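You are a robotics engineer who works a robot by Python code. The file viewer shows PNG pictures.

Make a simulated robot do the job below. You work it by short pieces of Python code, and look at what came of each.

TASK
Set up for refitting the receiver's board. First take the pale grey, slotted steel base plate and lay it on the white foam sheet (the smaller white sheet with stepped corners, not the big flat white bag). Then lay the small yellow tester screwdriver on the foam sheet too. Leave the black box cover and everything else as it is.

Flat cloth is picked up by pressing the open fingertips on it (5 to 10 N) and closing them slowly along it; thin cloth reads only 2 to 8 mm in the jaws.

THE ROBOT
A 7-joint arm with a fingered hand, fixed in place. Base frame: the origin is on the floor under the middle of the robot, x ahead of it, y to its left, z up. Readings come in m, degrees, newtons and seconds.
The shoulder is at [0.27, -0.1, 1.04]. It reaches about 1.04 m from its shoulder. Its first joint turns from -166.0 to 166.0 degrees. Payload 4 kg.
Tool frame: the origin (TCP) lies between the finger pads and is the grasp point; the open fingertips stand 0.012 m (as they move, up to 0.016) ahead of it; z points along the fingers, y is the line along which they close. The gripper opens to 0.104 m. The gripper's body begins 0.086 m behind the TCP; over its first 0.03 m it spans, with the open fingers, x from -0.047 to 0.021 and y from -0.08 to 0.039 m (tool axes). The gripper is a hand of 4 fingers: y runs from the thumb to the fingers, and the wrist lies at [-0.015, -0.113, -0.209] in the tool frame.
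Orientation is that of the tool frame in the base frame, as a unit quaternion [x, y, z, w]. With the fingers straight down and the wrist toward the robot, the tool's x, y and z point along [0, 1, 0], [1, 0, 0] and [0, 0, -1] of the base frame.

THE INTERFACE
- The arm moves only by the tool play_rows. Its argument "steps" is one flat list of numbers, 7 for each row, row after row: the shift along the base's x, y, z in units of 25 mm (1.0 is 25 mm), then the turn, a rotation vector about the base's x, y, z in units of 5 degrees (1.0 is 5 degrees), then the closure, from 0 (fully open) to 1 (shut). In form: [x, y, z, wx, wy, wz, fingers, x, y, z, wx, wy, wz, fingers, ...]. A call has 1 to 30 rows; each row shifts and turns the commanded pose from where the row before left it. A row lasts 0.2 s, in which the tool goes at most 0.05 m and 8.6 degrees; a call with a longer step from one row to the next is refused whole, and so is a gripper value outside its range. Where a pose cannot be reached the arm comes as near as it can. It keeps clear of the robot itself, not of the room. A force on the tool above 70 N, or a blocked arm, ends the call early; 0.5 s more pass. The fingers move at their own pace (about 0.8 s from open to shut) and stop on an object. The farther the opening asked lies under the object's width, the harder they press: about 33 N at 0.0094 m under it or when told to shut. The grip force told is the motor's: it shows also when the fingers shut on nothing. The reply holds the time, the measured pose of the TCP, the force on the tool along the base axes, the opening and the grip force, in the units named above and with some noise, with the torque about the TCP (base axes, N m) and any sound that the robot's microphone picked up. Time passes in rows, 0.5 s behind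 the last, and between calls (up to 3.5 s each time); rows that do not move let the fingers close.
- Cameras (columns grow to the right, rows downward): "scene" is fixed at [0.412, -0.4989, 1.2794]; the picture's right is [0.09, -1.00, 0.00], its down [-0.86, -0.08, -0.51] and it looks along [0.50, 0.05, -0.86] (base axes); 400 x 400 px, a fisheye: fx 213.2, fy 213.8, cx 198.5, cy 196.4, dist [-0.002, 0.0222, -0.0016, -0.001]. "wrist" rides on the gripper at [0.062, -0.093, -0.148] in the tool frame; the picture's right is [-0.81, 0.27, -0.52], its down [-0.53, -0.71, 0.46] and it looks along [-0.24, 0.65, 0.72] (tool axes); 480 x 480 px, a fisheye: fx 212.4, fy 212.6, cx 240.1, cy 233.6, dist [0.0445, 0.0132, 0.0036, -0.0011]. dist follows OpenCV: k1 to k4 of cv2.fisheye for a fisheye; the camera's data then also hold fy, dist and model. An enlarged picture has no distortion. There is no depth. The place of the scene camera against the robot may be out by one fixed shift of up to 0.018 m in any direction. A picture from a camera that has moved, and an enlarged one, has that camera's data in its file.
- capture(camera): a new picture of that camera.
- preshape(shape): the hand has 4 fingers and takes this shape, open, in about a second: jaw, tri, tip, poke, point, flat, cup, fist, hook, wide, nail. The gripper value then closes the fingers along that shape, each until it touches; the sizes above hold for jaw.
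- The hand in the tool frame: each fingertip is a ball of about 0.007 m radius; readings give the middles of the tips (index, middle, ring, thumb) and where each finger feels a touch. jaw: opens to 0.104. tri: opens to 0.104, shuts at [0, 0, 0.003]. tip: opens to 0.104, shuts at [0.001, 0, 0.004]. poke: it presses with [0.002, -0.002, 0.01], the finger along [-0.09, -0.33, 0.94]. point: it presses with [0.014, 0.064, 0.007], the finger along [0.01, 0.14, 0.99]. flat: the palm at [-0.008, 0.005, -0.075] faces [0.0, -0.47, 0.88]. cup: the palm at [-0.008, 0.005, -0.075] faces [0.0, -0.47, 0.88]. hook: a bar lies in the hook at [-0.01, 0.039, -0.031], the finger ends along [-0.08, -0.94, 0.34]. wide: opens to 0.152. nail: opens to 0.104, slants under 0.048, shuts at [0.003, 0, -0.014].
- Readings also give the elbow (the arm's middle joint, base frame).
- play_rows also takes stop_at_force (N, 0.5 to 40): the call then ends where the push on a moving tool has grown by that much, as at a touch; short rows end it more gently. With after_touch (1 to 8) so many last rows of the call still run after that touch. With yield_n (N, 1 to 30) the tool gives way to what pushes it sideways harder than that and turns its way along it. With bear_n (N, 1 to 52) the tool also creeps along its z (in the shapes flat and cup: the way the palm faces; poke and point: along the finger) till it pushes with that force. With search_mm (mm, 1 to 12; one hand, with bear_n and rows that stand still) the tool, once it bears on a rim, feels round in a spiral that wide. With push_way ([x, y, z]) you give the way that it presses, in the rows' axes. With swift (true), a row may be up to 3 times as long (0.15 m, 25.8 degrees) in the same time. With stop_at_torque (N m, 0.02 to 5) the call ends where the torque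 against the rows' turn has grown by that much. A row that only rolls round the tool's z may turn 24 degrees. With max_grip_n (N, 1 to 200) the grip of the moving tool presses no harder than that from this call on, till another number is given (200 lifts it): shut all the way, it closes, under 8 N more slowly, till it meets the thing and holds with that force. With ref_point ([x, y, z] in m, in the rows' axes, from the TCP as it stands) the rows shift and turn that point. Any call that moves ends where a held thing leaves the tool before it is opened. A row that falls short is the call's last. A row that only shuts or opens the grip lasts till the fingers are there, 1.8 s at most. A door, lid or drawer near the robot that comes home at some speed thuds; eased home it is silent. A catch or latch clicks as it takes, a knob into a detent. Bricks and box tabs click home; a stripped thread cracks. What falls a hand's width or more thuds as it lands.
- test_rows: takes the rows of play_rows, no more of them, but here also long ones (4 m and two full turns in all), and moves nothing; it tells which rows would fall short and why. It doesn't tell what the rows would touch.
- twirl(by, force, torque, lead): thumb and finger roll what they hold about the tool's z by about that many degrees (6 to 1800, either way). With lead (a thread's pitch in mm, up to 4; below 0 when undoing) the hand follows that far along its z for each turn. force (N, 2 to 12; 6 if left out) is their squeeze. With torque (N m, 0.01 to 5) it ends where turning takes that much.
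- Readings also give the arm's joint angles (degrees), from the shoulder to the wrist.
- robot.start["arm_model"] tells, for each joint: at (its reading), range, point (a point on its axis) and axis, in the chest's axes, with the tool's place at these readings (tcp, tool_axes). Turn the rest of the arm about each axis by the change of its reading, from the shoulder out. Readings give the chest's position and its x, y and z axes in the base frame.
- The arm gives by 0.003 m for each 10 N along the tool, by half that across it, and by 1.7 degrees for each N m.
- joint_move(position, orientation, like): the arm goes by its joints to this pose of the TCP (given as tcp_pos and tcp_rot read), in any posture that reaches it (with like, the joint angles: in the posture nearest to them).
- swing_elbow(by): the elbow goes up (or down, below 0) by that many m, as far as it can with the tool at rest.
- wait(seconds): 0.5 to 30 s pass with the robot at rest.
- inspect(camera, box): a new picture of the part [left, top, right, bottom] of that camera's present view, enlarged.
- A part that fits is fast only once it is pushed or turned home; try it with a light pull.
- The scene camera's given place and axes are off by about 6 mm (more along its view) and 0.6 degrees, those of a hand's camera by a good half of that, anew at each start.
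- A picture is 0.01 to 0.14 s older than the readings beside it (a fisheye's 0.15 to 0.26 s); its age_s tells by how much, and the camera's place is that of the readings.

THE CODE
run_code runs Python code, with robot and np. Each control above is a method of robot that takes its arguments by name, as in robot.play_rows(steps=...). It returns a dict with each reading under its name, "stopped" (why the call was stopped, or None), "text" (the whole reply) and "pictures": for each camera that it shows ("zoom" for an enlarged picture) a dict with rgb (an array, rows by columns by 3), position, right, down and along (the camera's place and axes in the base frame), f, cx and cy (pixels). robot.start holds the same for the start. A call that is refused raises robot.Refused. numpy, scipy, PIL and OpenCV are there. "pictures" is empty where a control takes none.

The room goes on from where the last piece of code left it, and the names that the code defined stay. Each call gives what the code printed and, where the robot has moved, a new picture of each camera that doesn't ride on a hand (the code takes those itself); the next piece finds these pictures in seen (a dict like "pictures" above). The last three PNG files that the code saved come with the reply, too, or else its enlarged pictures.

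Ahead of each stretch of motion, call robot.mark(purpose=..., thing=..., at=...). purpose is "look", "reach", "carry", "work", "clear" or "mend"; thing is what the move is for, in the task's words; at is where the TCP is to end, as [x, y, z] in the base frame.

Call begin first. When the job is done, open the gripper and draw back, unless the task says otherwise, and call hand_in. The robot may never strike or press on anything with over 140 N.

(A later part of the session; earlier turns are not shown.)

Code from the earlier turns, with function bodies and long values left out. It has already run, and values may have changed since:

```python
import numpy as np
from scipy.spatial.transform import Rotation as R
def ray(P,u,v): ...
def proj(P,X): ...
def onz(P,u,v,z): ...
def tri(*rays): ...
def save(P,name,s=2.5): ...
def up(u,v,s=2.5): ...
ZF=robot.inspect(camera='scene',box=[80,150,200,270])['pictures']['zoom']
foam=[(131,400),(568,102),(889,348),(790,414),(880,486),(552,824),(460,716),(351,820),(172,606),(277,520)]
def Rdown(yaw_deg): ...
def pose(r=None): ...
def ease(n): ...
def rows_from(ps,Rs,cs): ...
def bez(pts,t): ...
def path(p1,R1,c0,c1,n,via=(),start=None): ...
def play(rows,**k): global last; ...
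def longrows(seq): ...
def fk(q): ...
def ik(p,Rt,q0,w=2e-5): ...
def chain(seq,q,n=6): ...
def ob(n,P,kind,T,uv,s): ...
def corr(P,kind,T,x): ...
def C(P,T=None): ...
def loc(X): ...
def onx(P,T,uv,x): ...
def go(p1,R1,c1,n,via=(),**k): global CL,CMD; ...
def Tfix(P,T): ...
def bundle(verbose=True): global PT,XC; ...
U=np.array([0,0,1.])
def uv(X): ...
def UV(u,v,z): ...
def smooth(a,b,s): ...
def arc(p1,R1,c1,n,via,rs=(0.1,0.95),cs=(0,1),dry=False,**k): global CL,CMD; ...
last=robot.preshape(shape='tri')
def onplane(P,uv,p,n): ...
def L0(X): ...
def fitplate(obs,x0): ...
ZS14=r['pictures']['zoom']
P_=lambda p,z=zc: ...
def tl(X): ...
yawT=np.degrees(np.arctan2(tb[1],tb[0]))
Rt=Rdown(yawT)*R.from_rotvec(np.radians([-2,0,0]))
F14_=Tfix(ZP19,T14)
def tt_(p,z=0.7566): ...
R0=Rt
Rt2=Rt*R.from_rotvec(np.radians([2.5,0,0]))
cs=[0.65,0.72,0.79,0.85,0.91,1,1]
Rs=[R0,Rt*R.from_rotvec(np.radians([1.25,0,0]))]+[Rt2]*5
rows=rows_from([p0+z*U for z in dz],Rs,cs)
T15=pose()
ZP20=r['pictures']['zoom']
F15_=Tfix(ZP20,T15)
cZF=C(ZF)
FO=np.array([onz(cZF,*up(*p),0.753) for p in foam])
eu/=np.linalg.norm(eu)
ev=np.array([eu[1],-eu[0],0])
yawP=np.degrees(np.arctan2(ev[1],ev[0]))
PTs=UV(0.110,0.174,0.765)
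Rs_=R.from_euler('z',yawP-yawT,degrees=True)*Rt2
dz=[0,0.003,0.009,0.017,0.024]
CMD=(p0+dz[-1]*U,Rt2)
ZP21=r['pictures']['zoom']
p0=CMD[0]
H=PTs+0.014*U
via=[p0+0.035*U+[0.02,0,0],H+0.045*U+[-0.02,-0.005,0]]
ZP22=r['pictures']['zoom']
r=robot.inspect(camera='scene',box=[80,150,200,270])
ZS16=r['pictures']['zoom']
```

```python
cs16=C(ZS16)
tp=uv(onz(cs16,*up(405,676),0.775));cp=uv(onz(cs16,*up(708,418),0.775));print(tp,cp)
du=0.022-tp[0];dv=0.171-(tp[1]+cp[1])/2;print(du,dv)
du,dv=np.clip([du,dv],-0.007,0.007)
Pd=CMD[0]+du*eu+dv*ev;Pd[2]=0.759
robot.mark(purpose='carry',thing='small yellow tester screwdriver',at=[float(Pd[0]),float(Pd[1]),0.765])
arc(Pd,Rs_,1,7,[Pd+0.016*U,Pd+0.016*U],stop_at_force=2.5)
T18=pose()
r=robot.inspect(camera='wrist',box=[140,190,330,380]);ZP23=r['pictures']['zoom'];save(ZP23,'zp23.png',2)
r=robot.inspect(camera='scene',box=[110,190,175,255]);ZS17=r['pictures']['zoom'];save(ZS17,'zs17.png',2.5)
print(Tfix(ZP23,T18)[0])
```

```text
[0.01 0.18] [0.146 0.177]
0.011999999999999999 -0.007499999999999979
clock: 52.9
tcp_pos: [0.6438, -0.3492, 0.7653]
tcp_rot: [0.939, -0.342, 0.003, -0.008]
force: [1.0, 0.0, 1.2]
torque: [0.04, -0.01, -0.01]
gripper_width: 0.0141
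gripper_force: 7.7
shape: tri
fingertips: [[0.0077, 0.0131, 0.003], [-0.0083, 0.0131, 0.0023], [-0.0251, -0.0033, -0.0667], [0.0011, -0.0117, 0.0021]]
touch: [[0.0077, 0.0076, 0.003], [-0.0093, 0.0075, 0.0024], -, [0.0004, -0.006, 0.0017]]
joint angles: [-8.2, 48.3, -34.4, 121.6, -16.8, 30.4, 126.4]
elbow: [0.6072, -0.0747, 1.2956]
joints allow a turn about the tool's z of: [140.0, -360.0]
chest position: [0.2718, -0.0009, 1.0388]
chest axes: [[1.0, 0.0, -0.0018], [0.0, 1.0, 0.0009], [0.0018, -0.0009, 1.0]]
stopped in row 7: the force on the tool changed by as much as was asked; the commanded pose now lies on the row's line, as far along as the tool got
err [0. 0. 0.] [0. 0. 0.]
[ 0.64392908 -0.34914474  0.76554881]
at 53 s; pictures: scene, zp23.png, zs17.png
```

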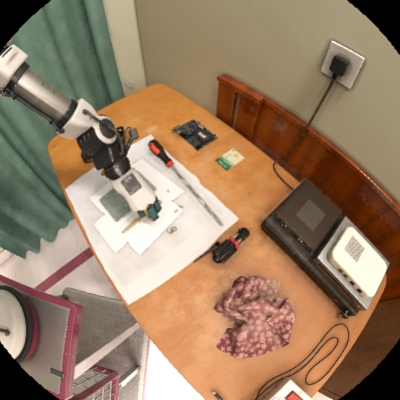

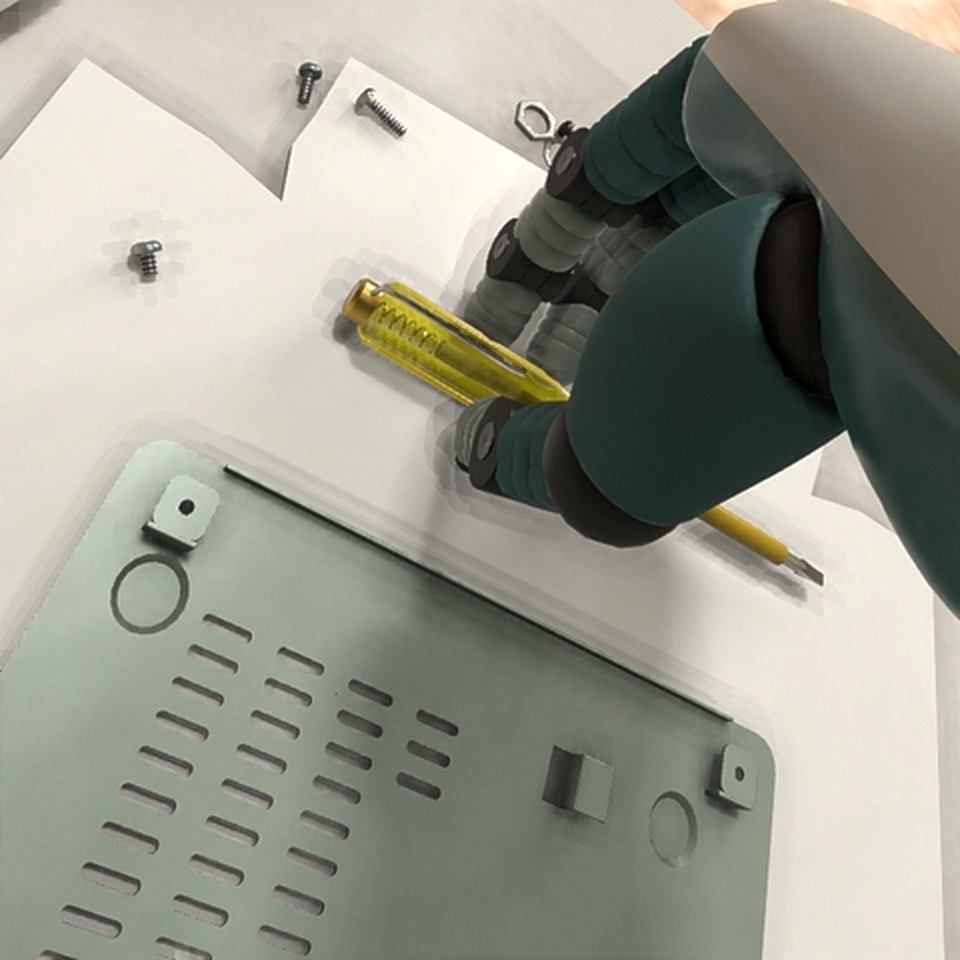

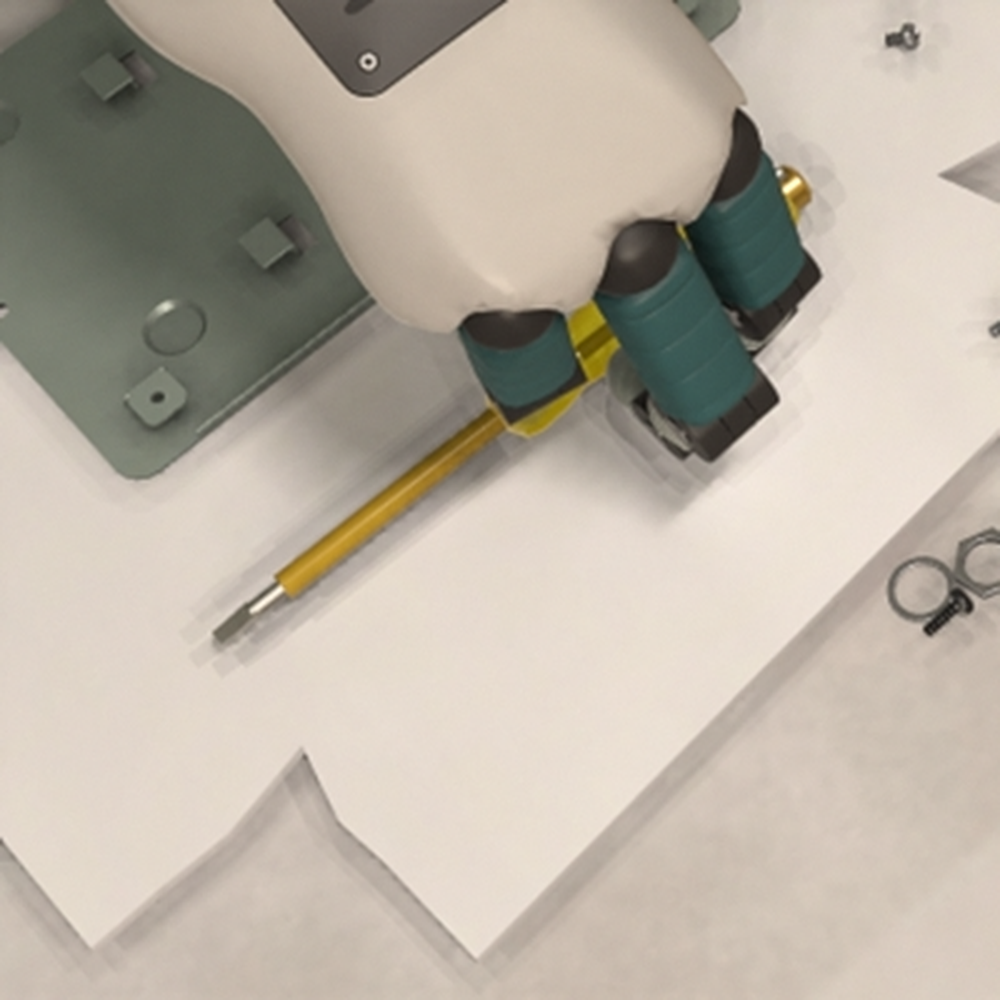

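```python
p0=Tfix(ZP23,T18)[0];R0=Rs_
END=np.array([0.66,-0.20,0.93])
robot.mark(purpose='clear',thing='small yellow tester screwdriver',at=END.tolist())
dz=[0,0,0.001,0.003,0.008,0.018,0.032]
cs=[1,0.85,0.79,0.73,0.69,0.67,0.64]
ps=[p0+z*U for z in dz]
n=10
s=np.sin(np.linspace(0,1,n+1)[1:]*np.pi/2)
b0=ps[-1]
ps+=[bez([b0,b0+0.06*U,END],t) for t in s]
cs+=list(0.64*(1-smooth(0,0.8,np.linspace(0,1,n+1)[1:])))
rows=rows_from(ps,[R0]*len(ps),cs)
print(np.linalg.norm(np.array(rows).reshape(-1,7)[:,:3],axis=1).round(2))
play(rows);CMD=(END,R0);CL=0
r=robot.inspect(camera='scene',box=[80,150,200,270]);ZS18=r['pictures']['zoom'];save(ZS18,'zs18.png',2.5)
r=robot.inspect(camera='scene',box=[72,118,128,174]);ZS19=r['pictures']['zoom'];save(ZS19,'zs19.png',2.5)
save(robot.capture(camera='wrist')['pictures']['wrist'],'wend.png',2)
```

```text
[0.   0.04 0.08 0.2  0.4  0.56 0.78 0.88 1.   1.1  1.13 1.09 0.96 0.75
 0.48 0.16]
clock: 56.6
tcp_pos: [0.6591, -0.2008, 0.932]
tcp_rot: [0.939, -0.343, 0.001, -0.005]
force: [-0.7, -0.2, -0.4]
torque: [0.02, -0.01, 0.04]
gripper_width: 0.098
gripper_force: 0.0
shape: tri
fingertips: [[0.0088, 0.0576, 0.0035], [-0.0083, 0.0581, 0.0041], [-0.025, -0.0077, -0.0566], [0.0007, -0.0592, 0.0012]]
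joint angles: [-30.6, 25.6, -37.9, 121.9, -16.8, 59.5, 134.2]
elbow: [0.4671, -0.0127, 1.4093]
joints allow a turn about the tool's z of: [120.0, -80.0]
chest position: [0.2717, -0.0006, 1.0388]
chest axes: [[1.0, 0.0, -0.0017], [0.0, 1.0, 0.0006], [0.0017, -0.0006, 1.0]]
at 58 s; pictures: scene, zs18.png, zs19.png, wend.png
```

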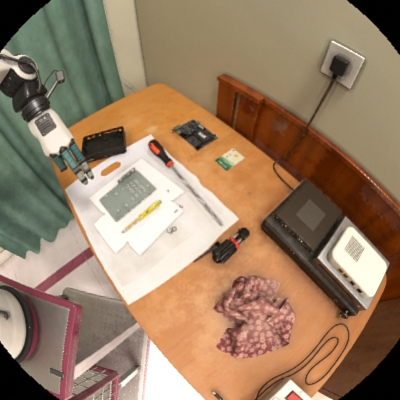

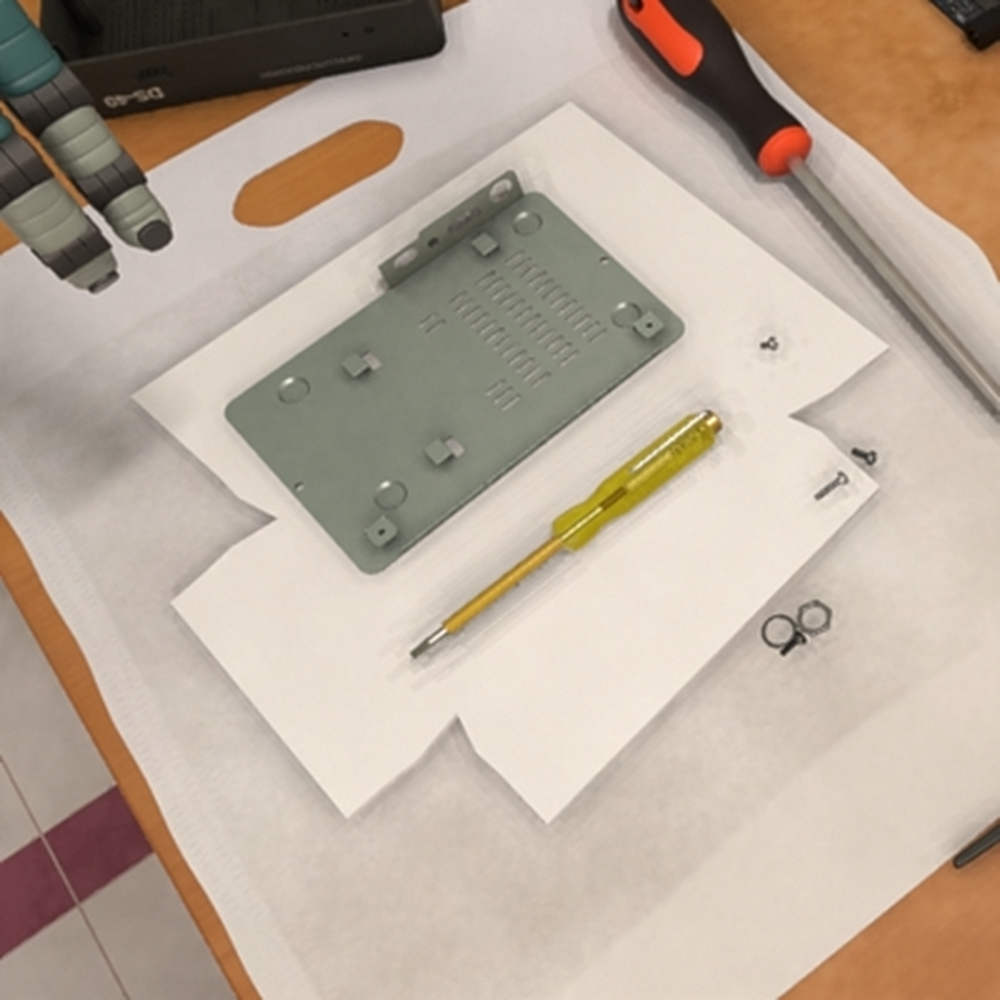

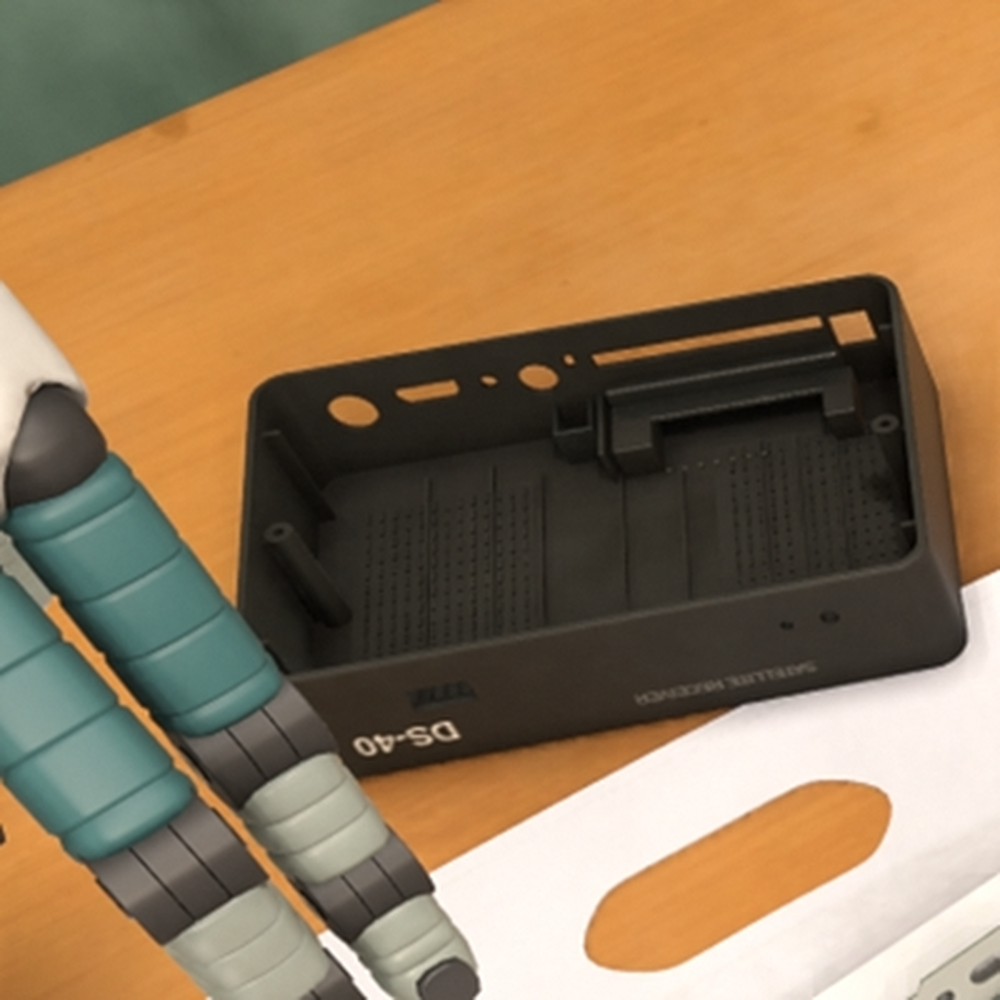

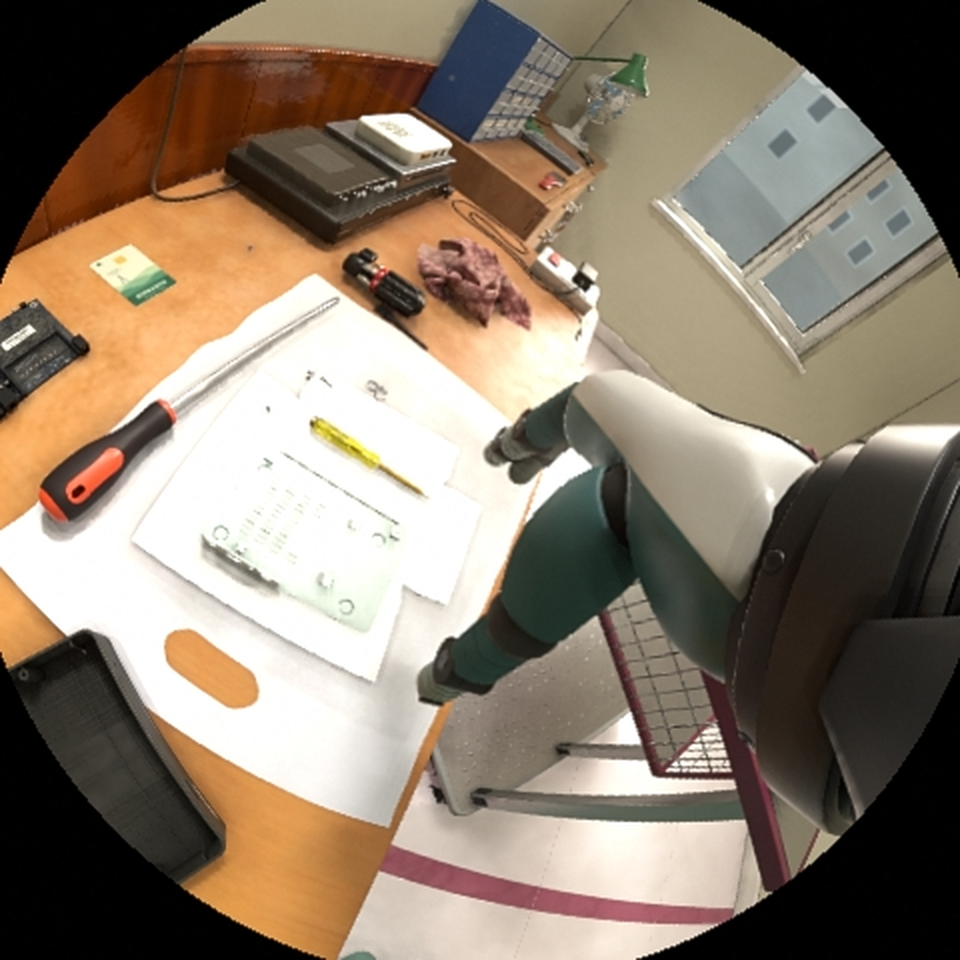

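Request:
hand_in()

```text
Handed in.
```

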